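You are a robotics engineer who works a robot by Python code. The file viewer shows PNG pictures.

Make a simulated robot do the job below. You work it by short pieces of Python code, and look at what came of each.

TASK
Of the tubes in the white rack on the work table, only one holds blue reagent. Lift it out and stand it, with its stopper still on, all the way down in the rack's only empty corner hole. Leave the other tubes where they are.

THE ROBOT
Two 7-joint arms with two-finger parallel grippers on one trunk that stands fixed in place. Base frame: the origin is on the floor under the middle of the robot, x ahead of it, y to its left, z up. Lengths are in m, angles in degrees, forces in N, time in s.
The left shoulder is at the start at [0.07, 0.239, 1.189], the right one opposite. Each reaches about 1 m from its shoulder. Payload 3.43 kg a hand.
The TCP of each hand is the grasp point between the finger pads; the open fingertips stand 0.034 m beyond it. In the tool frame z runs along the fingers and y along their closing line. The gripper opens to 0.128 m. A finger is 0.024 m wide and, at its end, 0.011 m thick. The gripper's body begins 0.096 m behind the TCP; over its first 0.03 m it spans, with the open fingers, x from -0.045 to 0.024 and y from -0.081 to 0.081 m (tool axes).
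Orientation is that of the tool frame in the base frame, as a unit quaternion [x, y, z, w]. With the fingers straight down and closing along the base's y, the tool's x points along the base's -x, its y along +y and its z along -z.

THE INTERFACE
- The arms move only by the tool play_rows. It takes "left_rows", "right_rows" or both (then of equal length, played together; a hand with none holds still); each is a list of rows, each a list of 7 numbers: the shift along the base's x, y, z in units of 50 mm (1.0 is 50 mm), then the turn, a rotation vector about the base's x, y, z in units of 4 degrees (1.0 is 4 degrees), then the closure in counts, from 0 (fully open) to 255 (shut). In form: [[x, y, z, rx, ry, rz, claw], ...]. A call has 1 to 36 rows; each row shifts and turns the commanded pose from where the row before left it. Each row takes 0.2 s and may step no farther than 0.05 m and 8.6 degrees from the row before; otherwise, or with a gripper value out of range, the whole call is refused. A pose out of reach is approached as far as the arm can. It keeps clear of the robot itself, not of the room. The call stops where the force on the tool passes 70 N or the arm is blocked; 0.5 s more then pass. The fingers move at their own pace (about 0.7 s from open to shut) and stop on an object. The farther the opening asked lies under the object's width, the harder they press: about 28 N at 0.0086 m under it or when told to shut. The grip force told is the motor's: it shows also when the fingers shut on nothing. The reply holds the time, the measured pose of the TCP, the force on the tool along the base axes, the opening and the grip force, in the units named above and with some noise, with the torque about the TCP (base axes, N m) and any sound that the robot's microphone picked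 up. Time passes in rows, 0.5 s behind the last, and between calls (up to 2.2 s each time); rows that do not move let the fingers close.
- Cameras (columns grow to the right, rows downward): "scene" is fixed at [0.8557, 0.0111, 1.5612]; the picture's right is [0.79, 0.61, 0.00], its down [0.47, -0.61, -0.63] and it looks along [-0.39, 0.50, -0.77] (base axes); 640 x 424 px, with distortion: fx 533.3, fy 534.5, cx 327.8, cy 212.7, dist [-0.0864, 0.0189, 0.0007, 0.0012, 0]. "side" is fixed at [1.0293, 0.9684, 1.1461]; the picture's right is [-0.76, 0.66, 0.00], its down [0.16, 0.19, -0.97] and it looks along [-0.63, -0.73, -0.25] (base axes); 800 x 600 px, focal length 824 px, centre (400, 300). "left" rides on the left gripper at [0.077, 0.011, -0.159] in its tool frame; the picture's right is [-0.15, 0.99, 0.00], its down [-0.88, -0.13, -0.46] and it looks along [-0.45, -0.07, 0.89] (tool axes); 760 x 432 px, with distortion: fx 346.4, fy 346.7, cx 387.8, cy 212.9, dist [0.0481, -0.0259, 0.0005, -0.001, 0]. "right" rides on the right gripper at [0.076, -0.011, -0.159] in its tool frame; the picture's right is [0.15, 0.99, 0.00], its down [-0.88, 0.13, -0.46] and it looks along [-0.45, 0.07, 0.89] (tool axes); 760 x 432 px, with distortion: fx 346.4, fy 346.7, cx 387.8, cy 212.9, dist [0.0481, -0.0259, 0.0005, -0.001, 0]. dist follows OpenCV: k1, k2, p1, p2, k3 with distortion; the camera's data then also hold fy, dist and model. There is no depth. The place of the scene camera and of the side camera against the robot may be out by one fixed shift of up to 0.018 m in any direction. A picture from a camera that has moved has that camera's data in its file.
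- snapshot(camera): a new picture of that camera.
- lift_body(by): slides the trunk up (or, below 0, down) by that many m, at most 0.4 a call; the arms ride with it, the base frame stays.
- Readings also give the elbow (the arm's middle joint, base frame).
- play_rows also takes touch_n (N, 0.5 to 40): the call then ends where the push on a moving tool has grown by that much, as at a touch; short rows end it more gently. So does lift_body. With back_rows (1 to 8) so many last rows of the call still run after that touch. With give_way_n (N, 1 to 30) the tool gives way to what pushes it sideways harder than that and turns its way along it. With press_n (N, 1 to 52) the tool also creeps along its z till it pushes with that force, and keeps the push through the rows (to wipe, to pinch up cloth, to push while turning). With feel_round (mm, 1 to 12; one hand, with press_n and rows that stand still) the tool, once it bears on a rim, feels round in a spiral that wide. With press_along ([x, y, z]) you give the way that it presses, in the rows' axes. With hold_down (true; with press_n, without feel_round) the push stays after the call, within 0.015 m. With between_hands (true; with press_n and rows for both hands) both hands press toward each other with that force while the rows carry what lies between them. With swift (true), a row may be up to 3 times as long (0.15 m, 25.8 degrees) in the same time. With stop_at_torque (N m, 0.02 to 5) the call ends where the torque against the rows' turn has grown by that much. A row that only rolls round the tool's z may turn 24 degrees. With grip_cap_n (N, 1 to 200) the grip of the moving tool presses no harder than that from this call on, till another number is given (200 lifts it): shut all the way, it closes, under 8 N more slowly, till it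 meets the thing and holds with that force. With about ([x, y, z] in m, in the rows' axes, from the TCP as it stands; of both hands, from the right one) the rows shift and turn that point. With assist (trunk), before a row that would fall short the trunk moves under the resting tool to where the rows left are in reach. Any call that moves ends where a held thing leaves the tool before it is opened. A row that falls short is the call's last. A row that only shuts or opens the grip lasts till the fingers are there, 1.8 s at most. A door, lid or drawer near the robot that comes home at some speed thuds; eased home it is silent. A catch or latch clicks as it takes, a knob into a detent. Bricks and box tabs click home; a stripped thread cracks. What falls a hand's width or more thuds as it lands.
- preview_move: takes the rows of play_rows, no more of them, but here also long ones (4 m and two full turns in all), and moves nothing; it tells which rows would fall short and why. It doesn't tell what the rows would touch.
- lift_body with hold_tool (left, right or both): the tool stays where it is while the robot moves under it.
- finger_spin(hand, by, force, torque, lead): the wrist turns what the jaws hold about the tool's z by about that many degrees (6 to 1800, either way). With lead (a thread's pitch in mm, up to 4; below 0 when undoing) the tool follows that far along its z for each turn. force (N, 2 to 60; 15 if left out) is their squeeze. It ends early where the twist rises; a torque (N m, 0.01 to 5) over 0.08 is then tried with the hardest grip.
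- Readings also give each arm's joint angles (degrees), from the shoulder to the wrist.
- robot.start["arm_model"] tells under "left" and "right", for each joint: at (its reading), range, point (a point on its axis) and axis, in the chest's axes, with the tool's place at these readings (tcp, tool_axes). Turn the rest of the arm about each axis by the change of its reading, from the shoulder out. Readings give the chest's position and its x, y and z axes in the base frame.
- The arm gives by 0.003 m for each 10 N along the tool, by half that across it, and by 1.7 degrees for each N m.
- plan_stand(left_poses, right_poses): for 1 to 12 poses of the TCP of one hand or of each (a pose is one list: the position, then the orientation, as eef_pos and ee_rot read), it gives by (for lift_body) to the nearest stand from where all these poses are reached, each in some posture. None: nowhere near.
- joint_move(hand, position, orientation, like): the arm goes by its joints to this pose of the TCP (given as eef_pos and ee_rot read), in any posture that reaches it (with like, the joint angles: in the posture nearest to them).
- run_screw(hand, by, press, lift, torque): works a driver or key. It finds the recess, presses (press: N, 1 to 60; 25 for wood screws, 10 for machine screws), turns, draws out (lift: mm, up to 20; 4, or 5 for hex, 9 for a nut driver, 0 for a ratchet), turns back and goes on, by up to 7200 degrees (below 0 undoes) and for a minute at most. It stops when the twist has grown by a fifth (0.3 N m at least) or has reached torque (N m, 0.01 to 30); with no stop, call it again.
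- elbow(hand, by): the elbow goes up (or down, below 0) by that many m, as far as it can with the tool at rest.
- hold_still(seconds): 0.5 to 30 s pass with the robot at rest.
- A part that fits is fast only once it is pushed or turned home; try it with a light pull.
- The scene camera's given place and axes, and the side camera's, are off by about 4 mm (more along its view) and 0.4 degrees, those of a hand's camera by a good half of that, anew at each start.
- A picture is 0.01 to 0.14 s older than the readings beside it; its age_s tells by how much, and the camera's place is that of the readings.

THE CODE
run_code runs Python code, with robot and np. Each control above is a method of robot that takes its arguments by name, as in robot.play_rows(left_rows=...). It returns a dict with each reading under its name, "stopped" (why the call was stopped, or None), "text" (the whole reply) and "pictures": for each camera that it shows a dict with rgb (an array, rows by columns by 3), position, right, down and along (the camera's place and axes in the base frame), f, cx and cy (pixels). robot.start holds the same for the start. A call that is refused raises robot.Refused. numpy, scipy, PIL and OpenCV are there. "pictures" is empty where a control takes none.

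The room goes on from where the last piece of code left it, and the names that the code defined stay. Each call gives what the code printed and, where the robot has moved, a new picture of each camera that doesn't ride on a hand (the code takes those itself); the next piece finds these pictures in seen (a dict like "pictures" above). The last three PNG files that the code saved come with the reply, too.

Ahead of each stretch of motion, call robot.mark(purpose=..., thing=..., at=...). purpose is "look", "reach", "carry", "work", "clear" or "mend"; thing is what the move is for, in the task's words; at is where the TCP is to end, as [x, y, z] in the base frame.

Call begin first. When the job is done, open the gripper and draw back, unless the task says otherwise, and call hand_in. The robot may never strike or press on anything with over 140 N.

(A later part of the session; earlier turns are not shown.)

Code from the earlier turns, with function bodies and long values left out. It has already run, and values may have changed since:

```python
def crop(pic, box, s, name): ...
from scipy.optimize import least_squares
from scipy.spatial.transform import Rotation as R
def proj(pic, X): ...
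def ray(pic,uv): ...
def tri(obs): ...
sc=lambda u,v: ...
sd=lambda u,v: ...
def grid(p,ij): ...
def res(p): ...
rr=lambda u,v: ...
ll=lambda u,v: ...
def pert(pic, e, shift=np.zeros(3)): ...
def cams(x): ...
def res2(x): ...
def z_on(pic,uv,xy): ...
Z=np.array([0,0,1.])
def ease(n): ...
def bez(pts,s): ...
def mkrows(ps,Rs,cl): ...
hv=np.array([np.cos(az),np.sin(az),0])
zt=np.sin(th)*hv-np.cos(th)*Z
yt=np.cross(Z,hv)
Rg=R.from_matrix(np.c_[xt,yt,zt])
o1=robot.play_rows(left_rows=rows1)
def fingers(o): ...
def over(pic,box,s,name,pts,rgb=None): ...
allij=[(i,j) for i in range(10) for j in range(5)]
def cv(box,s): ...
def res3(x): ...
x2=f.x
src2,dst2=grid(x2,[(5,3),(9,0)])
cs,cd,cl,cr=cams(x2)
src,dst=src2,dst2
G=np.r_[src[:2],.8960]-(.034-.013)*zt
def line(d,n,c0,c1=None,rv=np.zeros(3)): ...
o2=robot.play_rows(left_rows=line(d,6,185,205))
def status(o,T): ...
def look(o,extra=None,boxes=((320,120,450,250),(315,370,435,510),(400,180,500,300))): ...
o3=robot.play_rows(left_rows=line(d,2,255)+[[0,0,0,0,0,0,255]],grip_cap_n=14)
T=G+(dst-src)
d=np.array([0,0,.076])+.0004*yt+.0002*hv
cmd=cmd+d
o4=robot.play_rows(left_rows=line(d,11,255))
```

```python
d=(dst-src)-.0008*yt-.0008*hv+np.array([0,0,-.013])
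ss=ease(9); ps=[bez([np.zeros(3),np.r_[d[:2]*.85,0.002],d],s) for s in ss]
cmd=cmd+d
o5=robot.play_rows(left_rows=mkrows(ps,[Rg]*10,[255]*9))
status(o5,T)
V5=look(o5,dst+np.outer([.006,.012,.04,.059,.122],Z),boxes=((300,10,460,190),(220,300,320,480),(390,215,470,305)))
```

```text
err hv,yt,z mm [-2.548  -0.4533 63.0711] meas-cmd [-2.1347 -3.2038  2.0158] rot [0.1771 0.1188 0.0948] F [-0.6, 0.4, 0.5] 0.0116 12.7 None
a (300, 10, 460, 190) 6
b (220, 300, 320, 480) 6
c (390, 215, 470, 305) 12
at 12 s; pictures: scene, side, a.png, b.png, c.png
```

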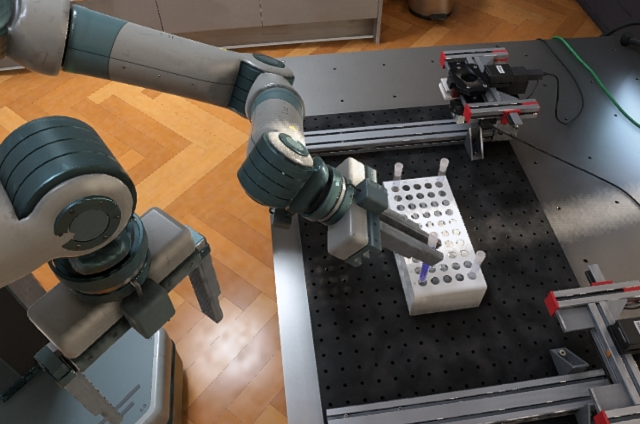

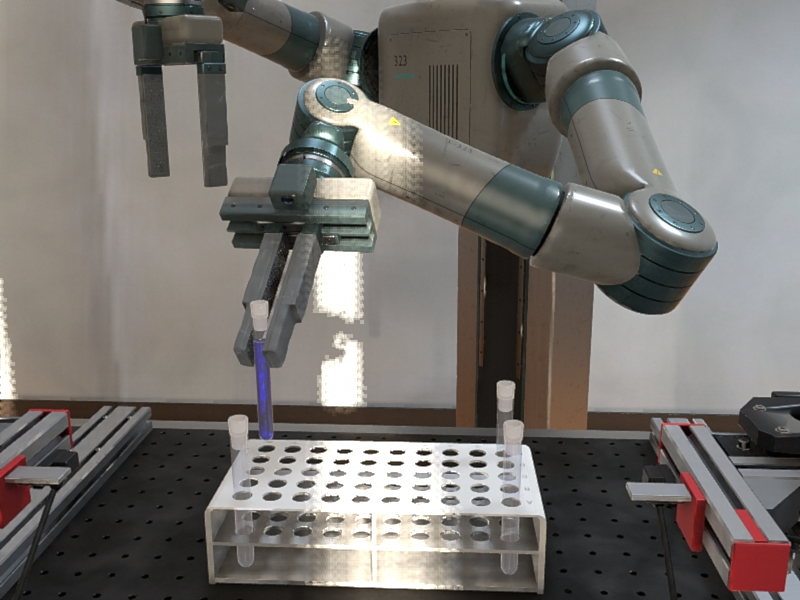

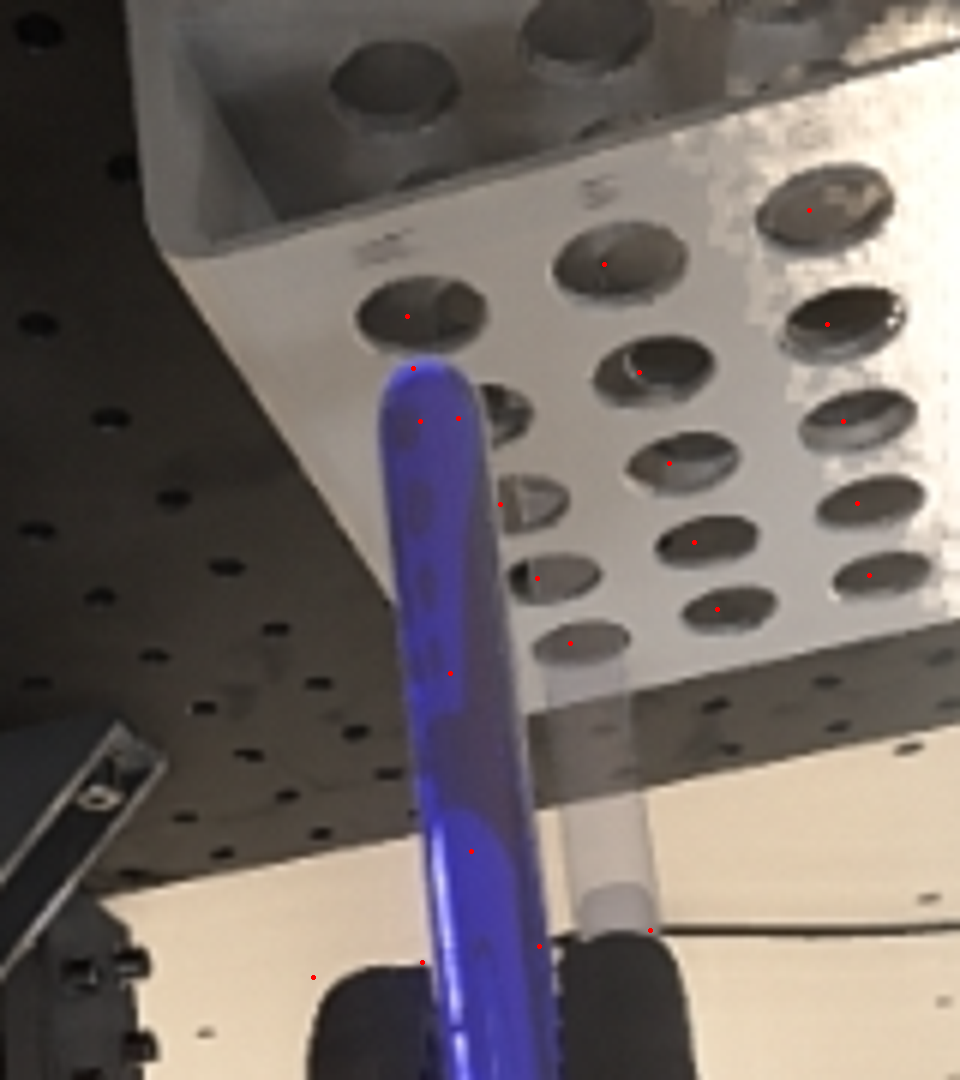

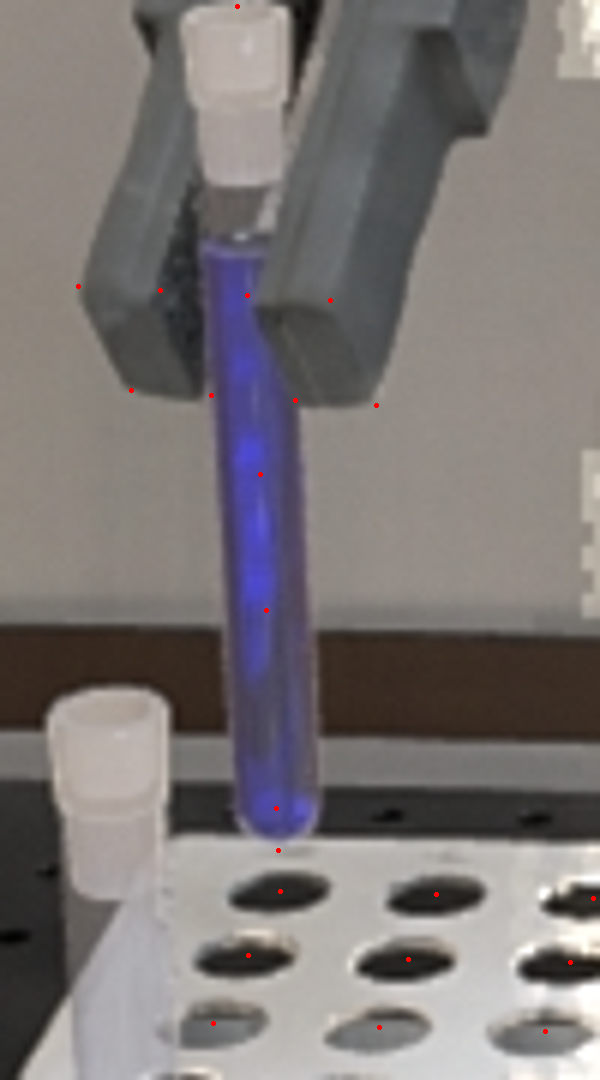

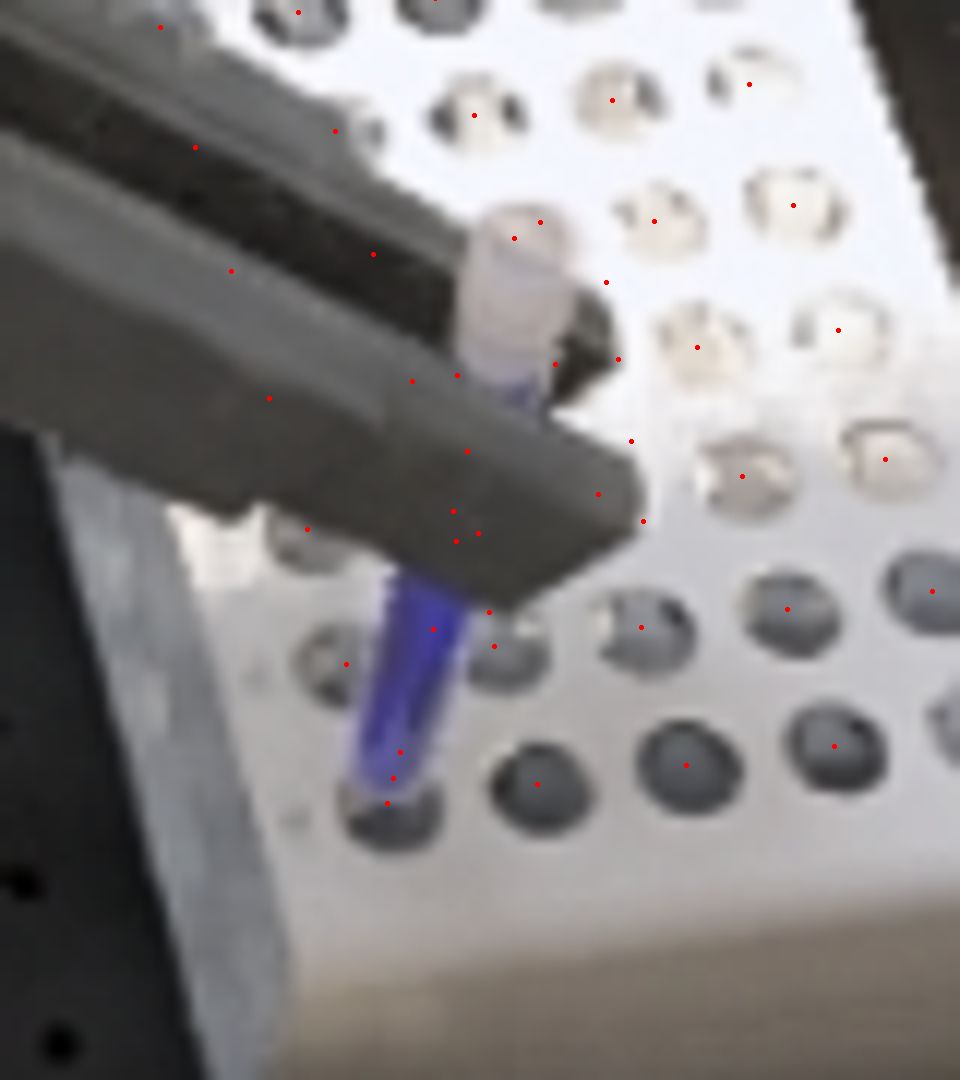

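```python
a_=cv((300,10),6); b_=cv((220,300),6); c_=cv((390,215),12)
H5={(9,0):(422,316),(8,0):(620,263),(7,0):(825,209),(8,1):(655,371),(7,1):(842,323),(8,2):(683,463),(7,2):(858,420),(8,3):(707,541),(7,3):(871,502),(9,3):(553,578),(9,4):(582,643),(8,4):(730,609),(7,4):(882,574)}
H5={k:a_(*v) for k,v in H5.items()}
def fitcam(pic,H):
    g=lambda e:np.r_[(proj(pert(pic,e),grid(x2,list(H)))-np.array(list(H.values()))).ravel()/.25,e/np.array([.0008]*3+[.004]*3)]
    f=least_squares(g,np.zeros(6),x_scale=.001); print(f.x,f.fun.std()); return pert(pic,f.x)
A5=fitcam(V5[0],H5)
hole=tri([(A5,a_(422,316)),(cd,b_(280,892)),(cs,c_(391,806))]); print('hole',hole,hole[0]-dst)
tip=tri([(A5,a_(433,410)),(cd,b_(277,798)),(cs,c_(392,755))]); print('tip',tip)
e=tip[0]-hole[0]; print(1000*np.array([e@hv,e@yt,e[2]]))
top=tri([(cd,b_(236,14)),(cs,c_(525,235))]); e=top[0]-hole[0]; print(top,1000*np.array([e@hv,e@yt,e[2]]))
# lateral line from hand camera
for uv in [(433,410),(462,700),(490,950)]:
    dd=ray(A5,a_(*uv)); t=((tip[0]-A5['position'])@hv)/(dd@hv); X=A5['position']+t*dd; e=X-hole[0]; print(1000*np.array([e@hv,e@yt,e[2]]))
dd=ray(A5,a_(395,85)); t=((hole[0]-A5['position'])@hv)/(dd@hv); X=A5['position']+t*dd; e=X-hole[0]; print('mid hole',1000*np.array([e@hv,e@yt,e[2]]))
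ims=[robot.snapshot(camera='scene')['pictures']['scene']['rgb'].astype(float) for _ in range(5)]
over(cs,(405,250,445,295),24,'c.png',dst+np.outer([0,.013,.03,.05],Z),np.mean(ims,0).astype(np.uint8))
```

```text
[-0.0009  0.0002 -0.      0.0001 -0.003  -0.0002] 0.45775428071938873
hole (array([0.7179, 0.4461, 0.872 ]), [np.float64(7.783684372843177e-05), np.float64(0.00018194018986878352), np.float64(0.00019149140471052658)]) [ 0.0003  0.0001 -0.0001]
tip (array([0.7165, 0.4449, 0.8844]), [np.float64(0.0005525194774484418), np.float64(0.0004595882344600267), np.float64(0.0003619379887180747)])
[-1.8386 -0.2208 12.383 ]
(array([0.7168, 0.4445, 0.9927]), [np.float64(7.800651156706482e-05), np.float64(7.800651156687135e-05)]) [ -1.8802  -0.6901 120.717 ]
[-1.8386  0.1072 11.8688]
[-1.8386 -0.4722 43.6783]
[-1.8386 -0.6495 69.8963]
mid hole [  0.       0.0992 -27.3401]
at 12 s; pictures: c.png
```

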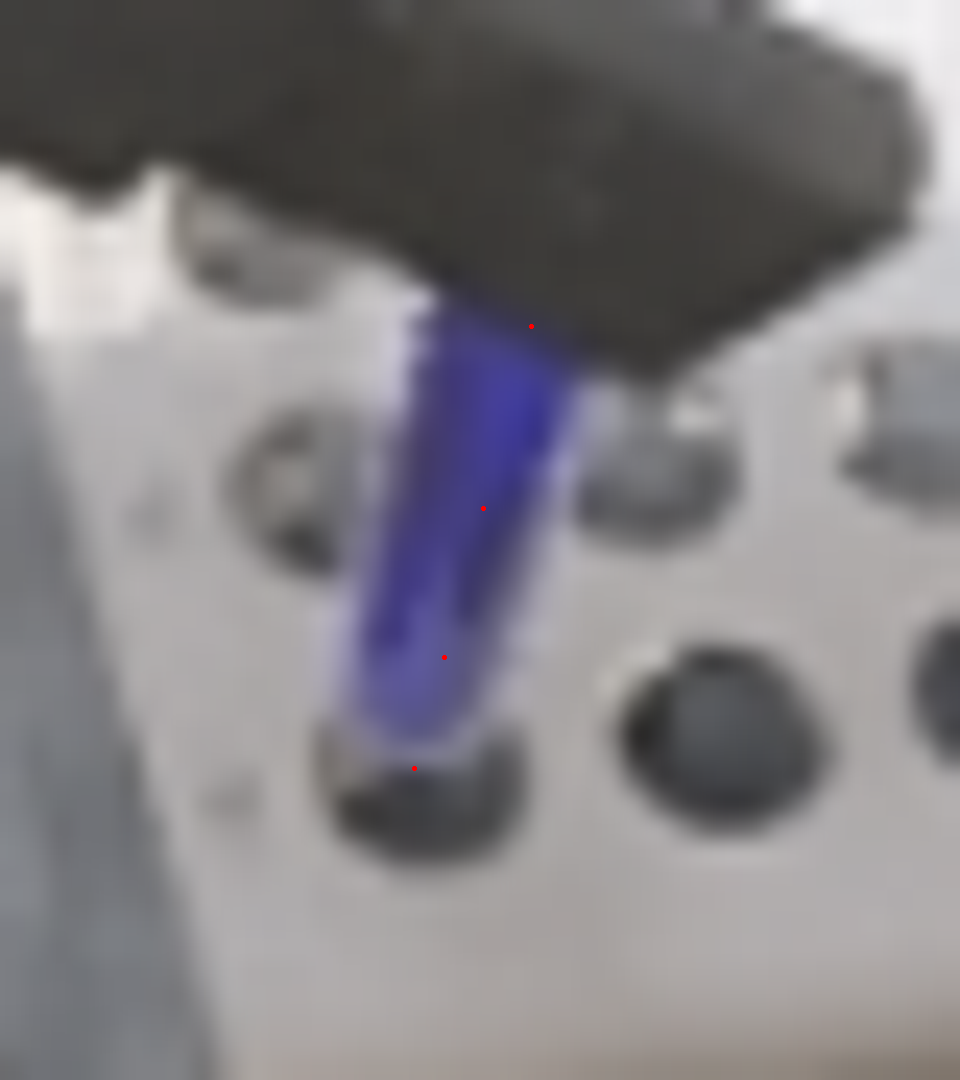

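```python
steps=[.0012*hv+.0002*yt-.001*Z,.0008*hv+.0001*yt-.002*Z,-.003*Z,-.004*Z]+[-.0048*Z+.00003*hv+.00002*yt]*9+[-.004*Z,-.003*Z,-.002*Z,-.001*Z,-.001*Z,-.0008*Z]
print(np.sum(steps,0))
rows=[list(map(float,np.r_[s/.05,0,0,0,255])) for s in steps]
cmd=cmd+np.sum(steps,0)
o6=robot.play_rows(left_rows=rows,touch_n=4); print(o6['text'])
status(o6,T)
V6=look(o6,dst+np.outer([.059,-.057],Z),boxes=((280,10,480,270),(220,350,320,550),(390,215,470,305)))
```

```text
[ 0.0015  0.0017 -0.065 ]
time: 16.3
left_eef_pos: [0.7063, 0.4374, 0.9099]
left_ee_rot: [-0.285, 0.853, 0.14, 0.414]
left_force: [0.7, 0.0, 1.8]
left_moment: [0.04, -0.05, 0.03]
left_opening: 0.0116
left_gripper_force: 12.2
left_joint angles: [42.5, 45.7, -42.2, 108.1, 10.7, -94.1, 71.0]
left_elbow: [0.2981, 0.5311, 0.9729]
right_eef_pos: [0.5951, 0.095, 1.0827]
right_ee_rot: [0.0, 1.0, -0.001, -0.001]
right_force: [0.5, 0.8, 0.0]
right_moment: [0.04, -0.02, 0.01]
right_opening: 0.128
right_gripper_force: 0.1
right_joint angles: [108.5, 2.5, -96.1, 79.8, -71.1, 88.3, -104.0]
right_elbow: [0.4777, -0.2252, 1.32]
left joints allow a turn about the tool's z of: [300.0, -170.0]
trunk travel left (down, up): [-0.669, 0.271]
chest position: [0.0054, 0.0014, 1.1879]
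chest axes: [[1.0, 0.0, -0.0041], [0.0, 1.0, -0.0016], [0.0041, 0.0016, 1.0]]
stopped in row 19 (left hand): the force on the tool changed by as much as was asked; the commanded pose now lies on the row's line, as far along as the tool got
err hv,yt,z mm [ 2.3327 -0.1244  0.9711] meas-cmd [ 0.0413 -1.7533  4.9158] rot [0.0308 0.2314 0.0304] F [0.7, 0.0, 1.8] 0.0116 12.2 stopped in row 19 (left hand): the force on the tool changed by as much as was asked; the commanded pose now lies on the row's line, as far along as the tool got
a (280, 10, 480, 270) 4
b (220, 350, 320, 550) 5
c (390, 215, 470, 305) 12
at 16 s; pictures: scene, side, a.png, b.png, c.png
```

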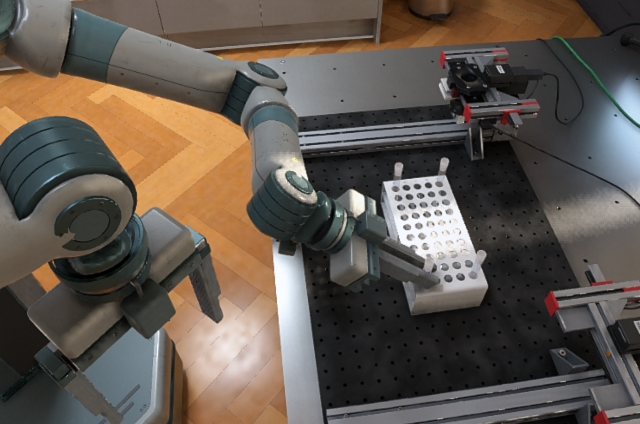

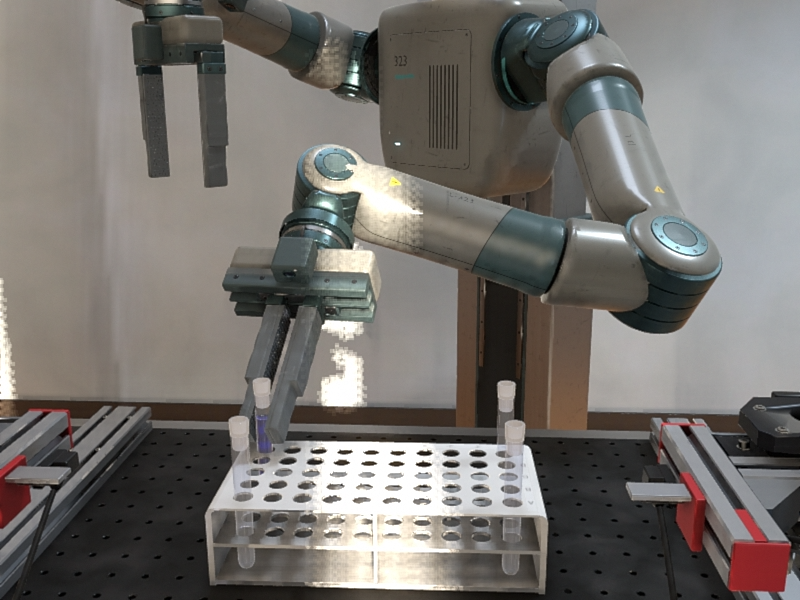

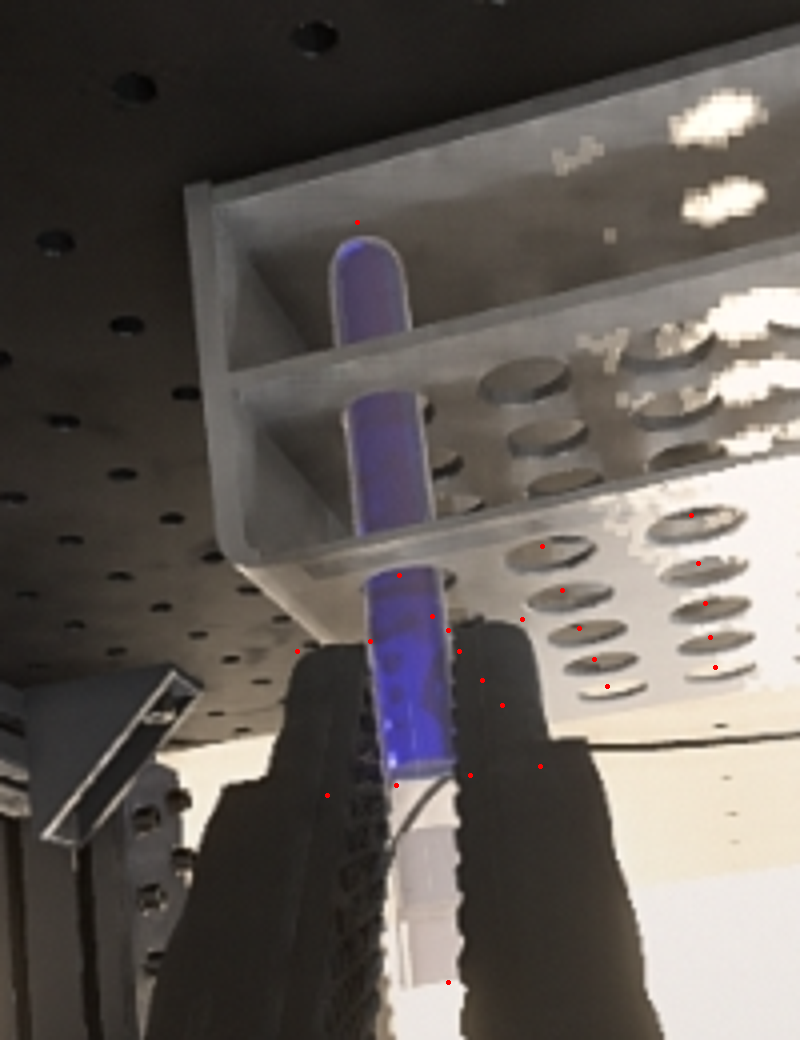

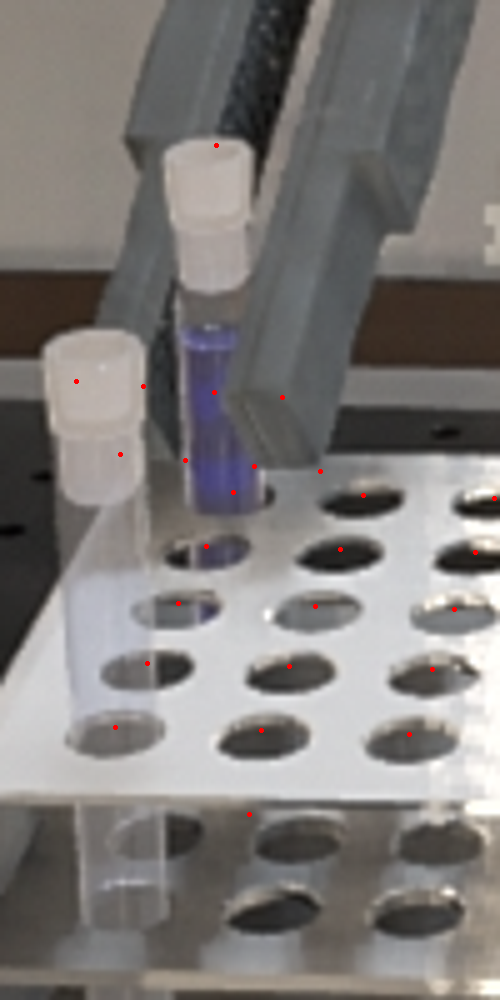

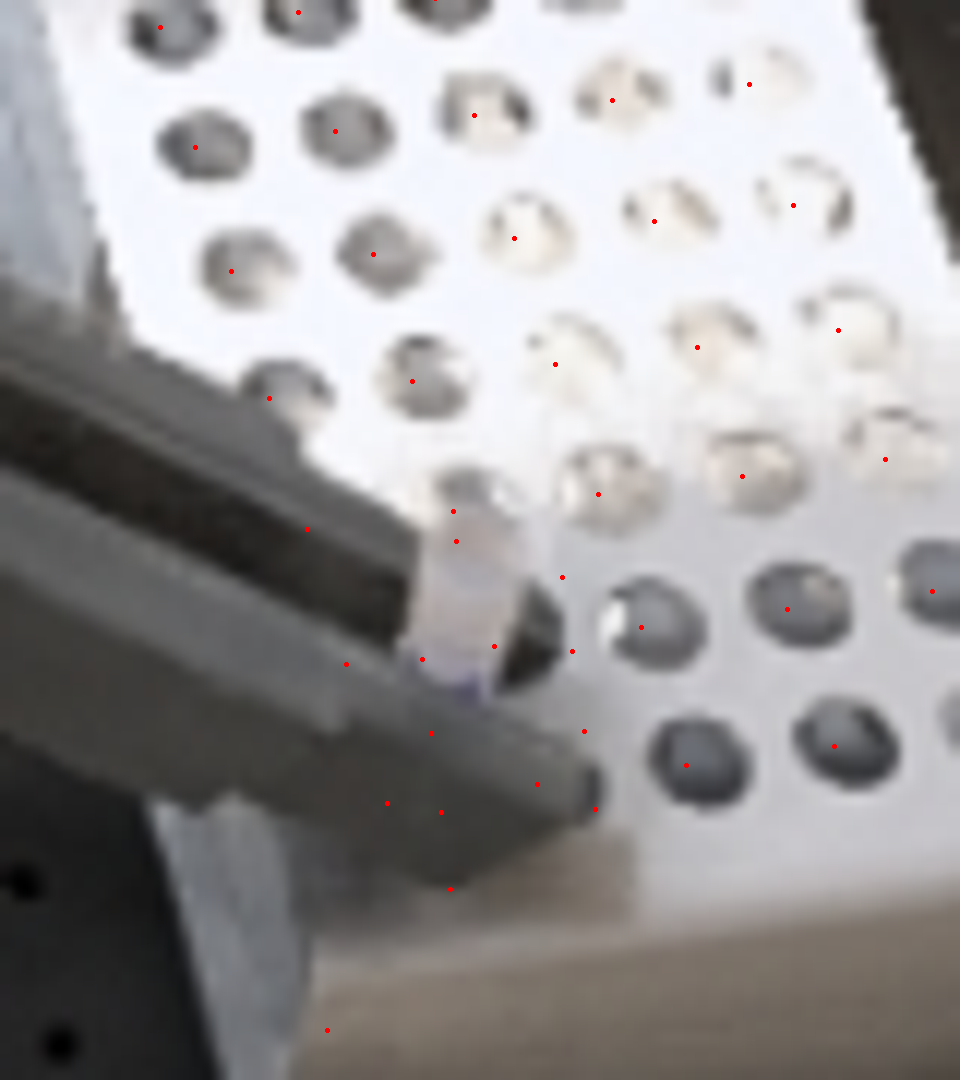

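```python
p6=np.array(o6['left_eef_pos'])
d=-.075*zt+.075*Z
robot.mark(purpose='clear',thing='tube with blue reagent',at=[float(v) for v in p6+d])
ss=ease(9); ps=[bez([np.zeros(3),-.05*zt+.01*Z,d],s) for s in ss]
rows=[[0,0,0,0,0,0,180],[0,0,0,0,0,0,180]]+mkrows(ps,[Rg]*10,[180,180,180,180,150,110,70,30,0])
print(robot.preview_move(left_rows=rows)['text'])
o7=robot.play_rows(left_rows=rows); print(o7['text'])
V7=look(o7,dst+np.outer([.059,-.057],Z),boxes=((200,0,700,260),(190,350,570,600),(360,140,520,330)))
```

```text
every row is in reach
time: 19.2
left_eef_pos: [0.6605, 0.4007, 1.0295]
left_ee_rot: [-0.283, 0.853, 0.138, 0.417]
left_force: [-0.5, -0.2, 0.4]
left_moment: [-0.02, -0.01, 0.03]
left_opening: 0.1279
left_gripper_force: 0.1
left_joint angles: [51.5, 45.1, -39.0, 121.6, 17.4, -113.6, 68.5]
left_elbow: [0.3363, 0.5269, 1.0097]
right_eef_pos: [0.5952, 0.095, 1.0829]
right_ee_rot: [0.0, 1.0, -0.001, -0.001]
right_force: [0.4, 0.1, -0.7]
right_moment: [0.03, -0.02, 0.02]
right_opening: 0.128
right_gripper_force: 0.0
right_joint angles: [108.5, 2.5, -96.1, 79.8, -71.1, 88.3, -104.0]
right_elbow: [0.4777, -0.2252, 1.32]
left joints allow a turn about the tool's z of: [290.0, -110.0]
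trunk travel left (down, up): [-0.669, 0.271]
chest position: [0.0056, 0.0014, 1.1878]
chest axes: [[1.0, 0.0, -0.0043], [0.0, 1.0, -0.0016], [0.0043, 0.0016, 1.0]]
a (200, 0, 700, 260) 2
b (190, 350, 570, 600) 2
c (360, 140, 520, 330) 5
at 19 s; pictures: scene, side, a.png, b.png, c.png
```

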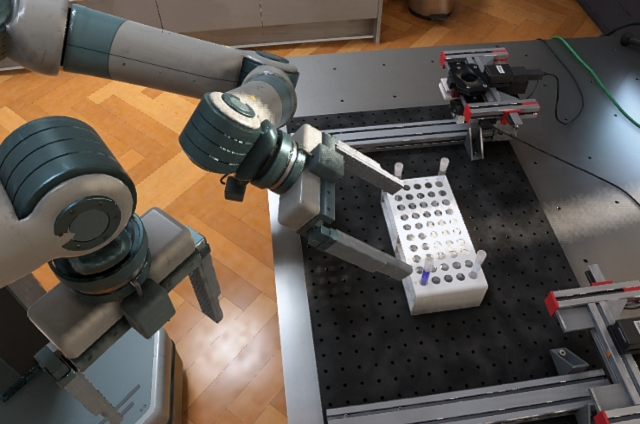

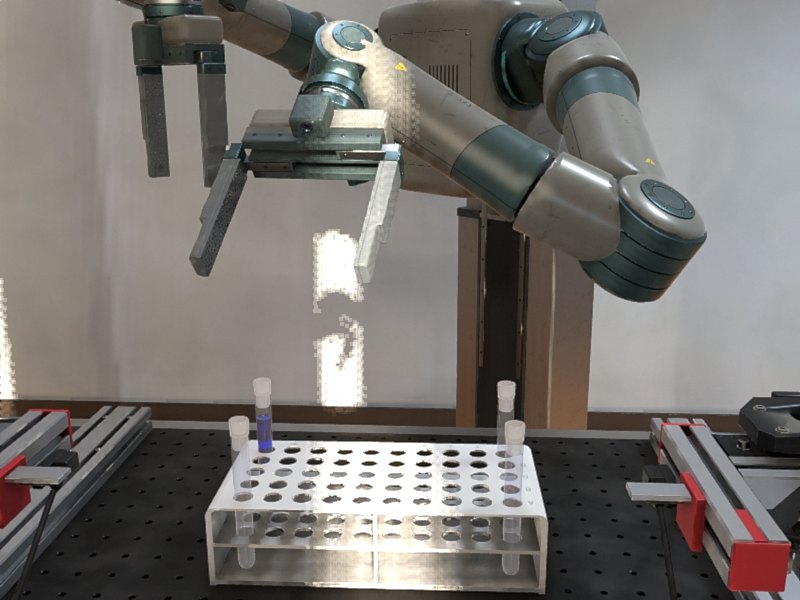

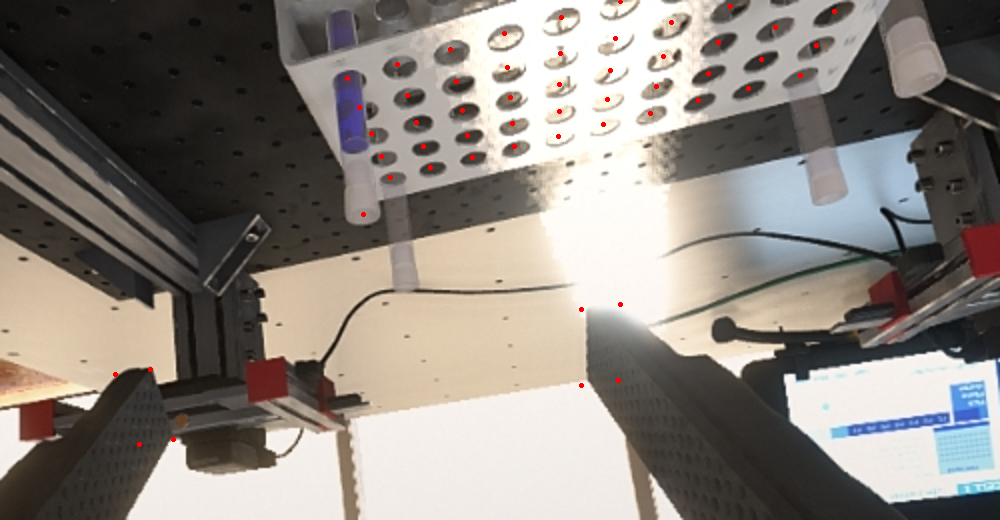

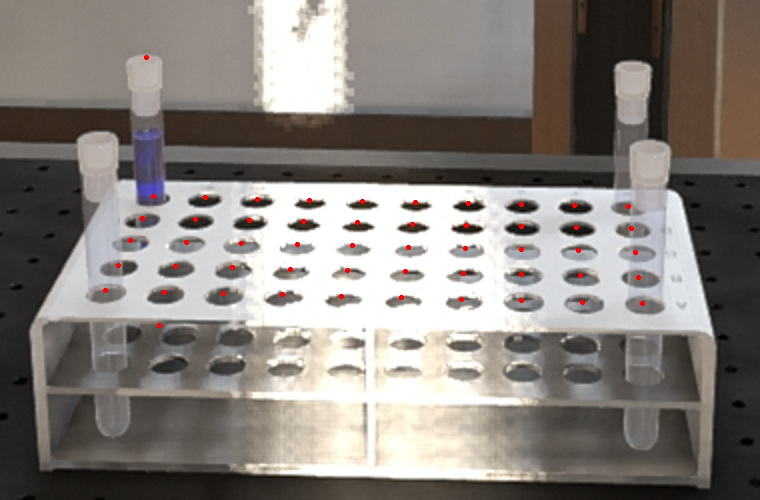

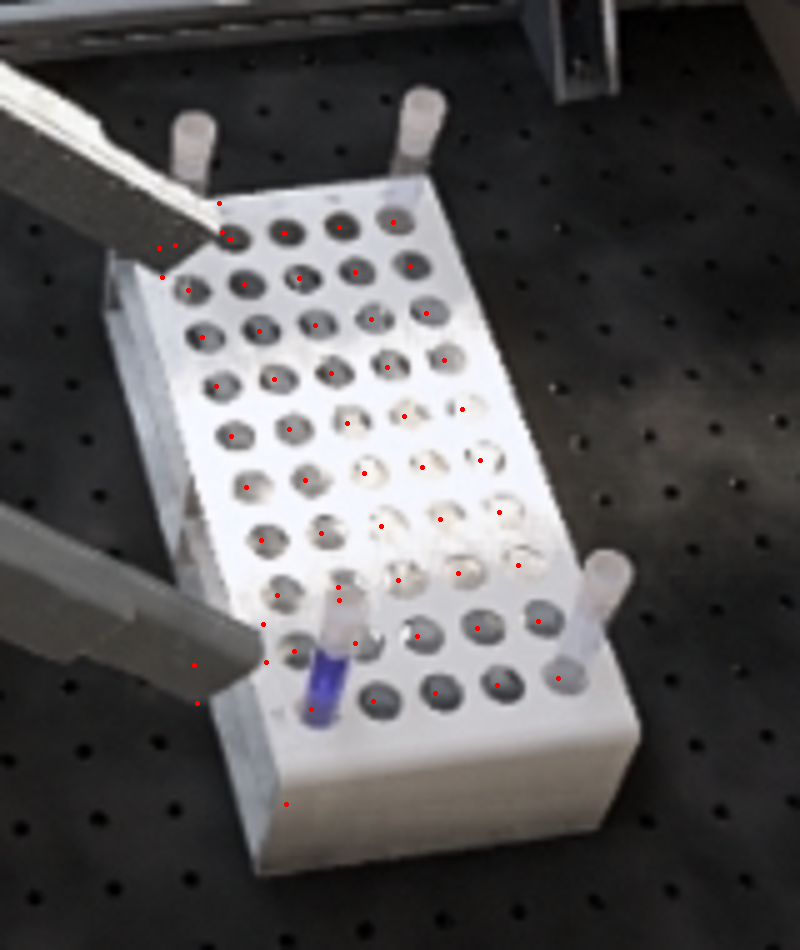

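Request:
hand_in()

```text
Handed in.
```

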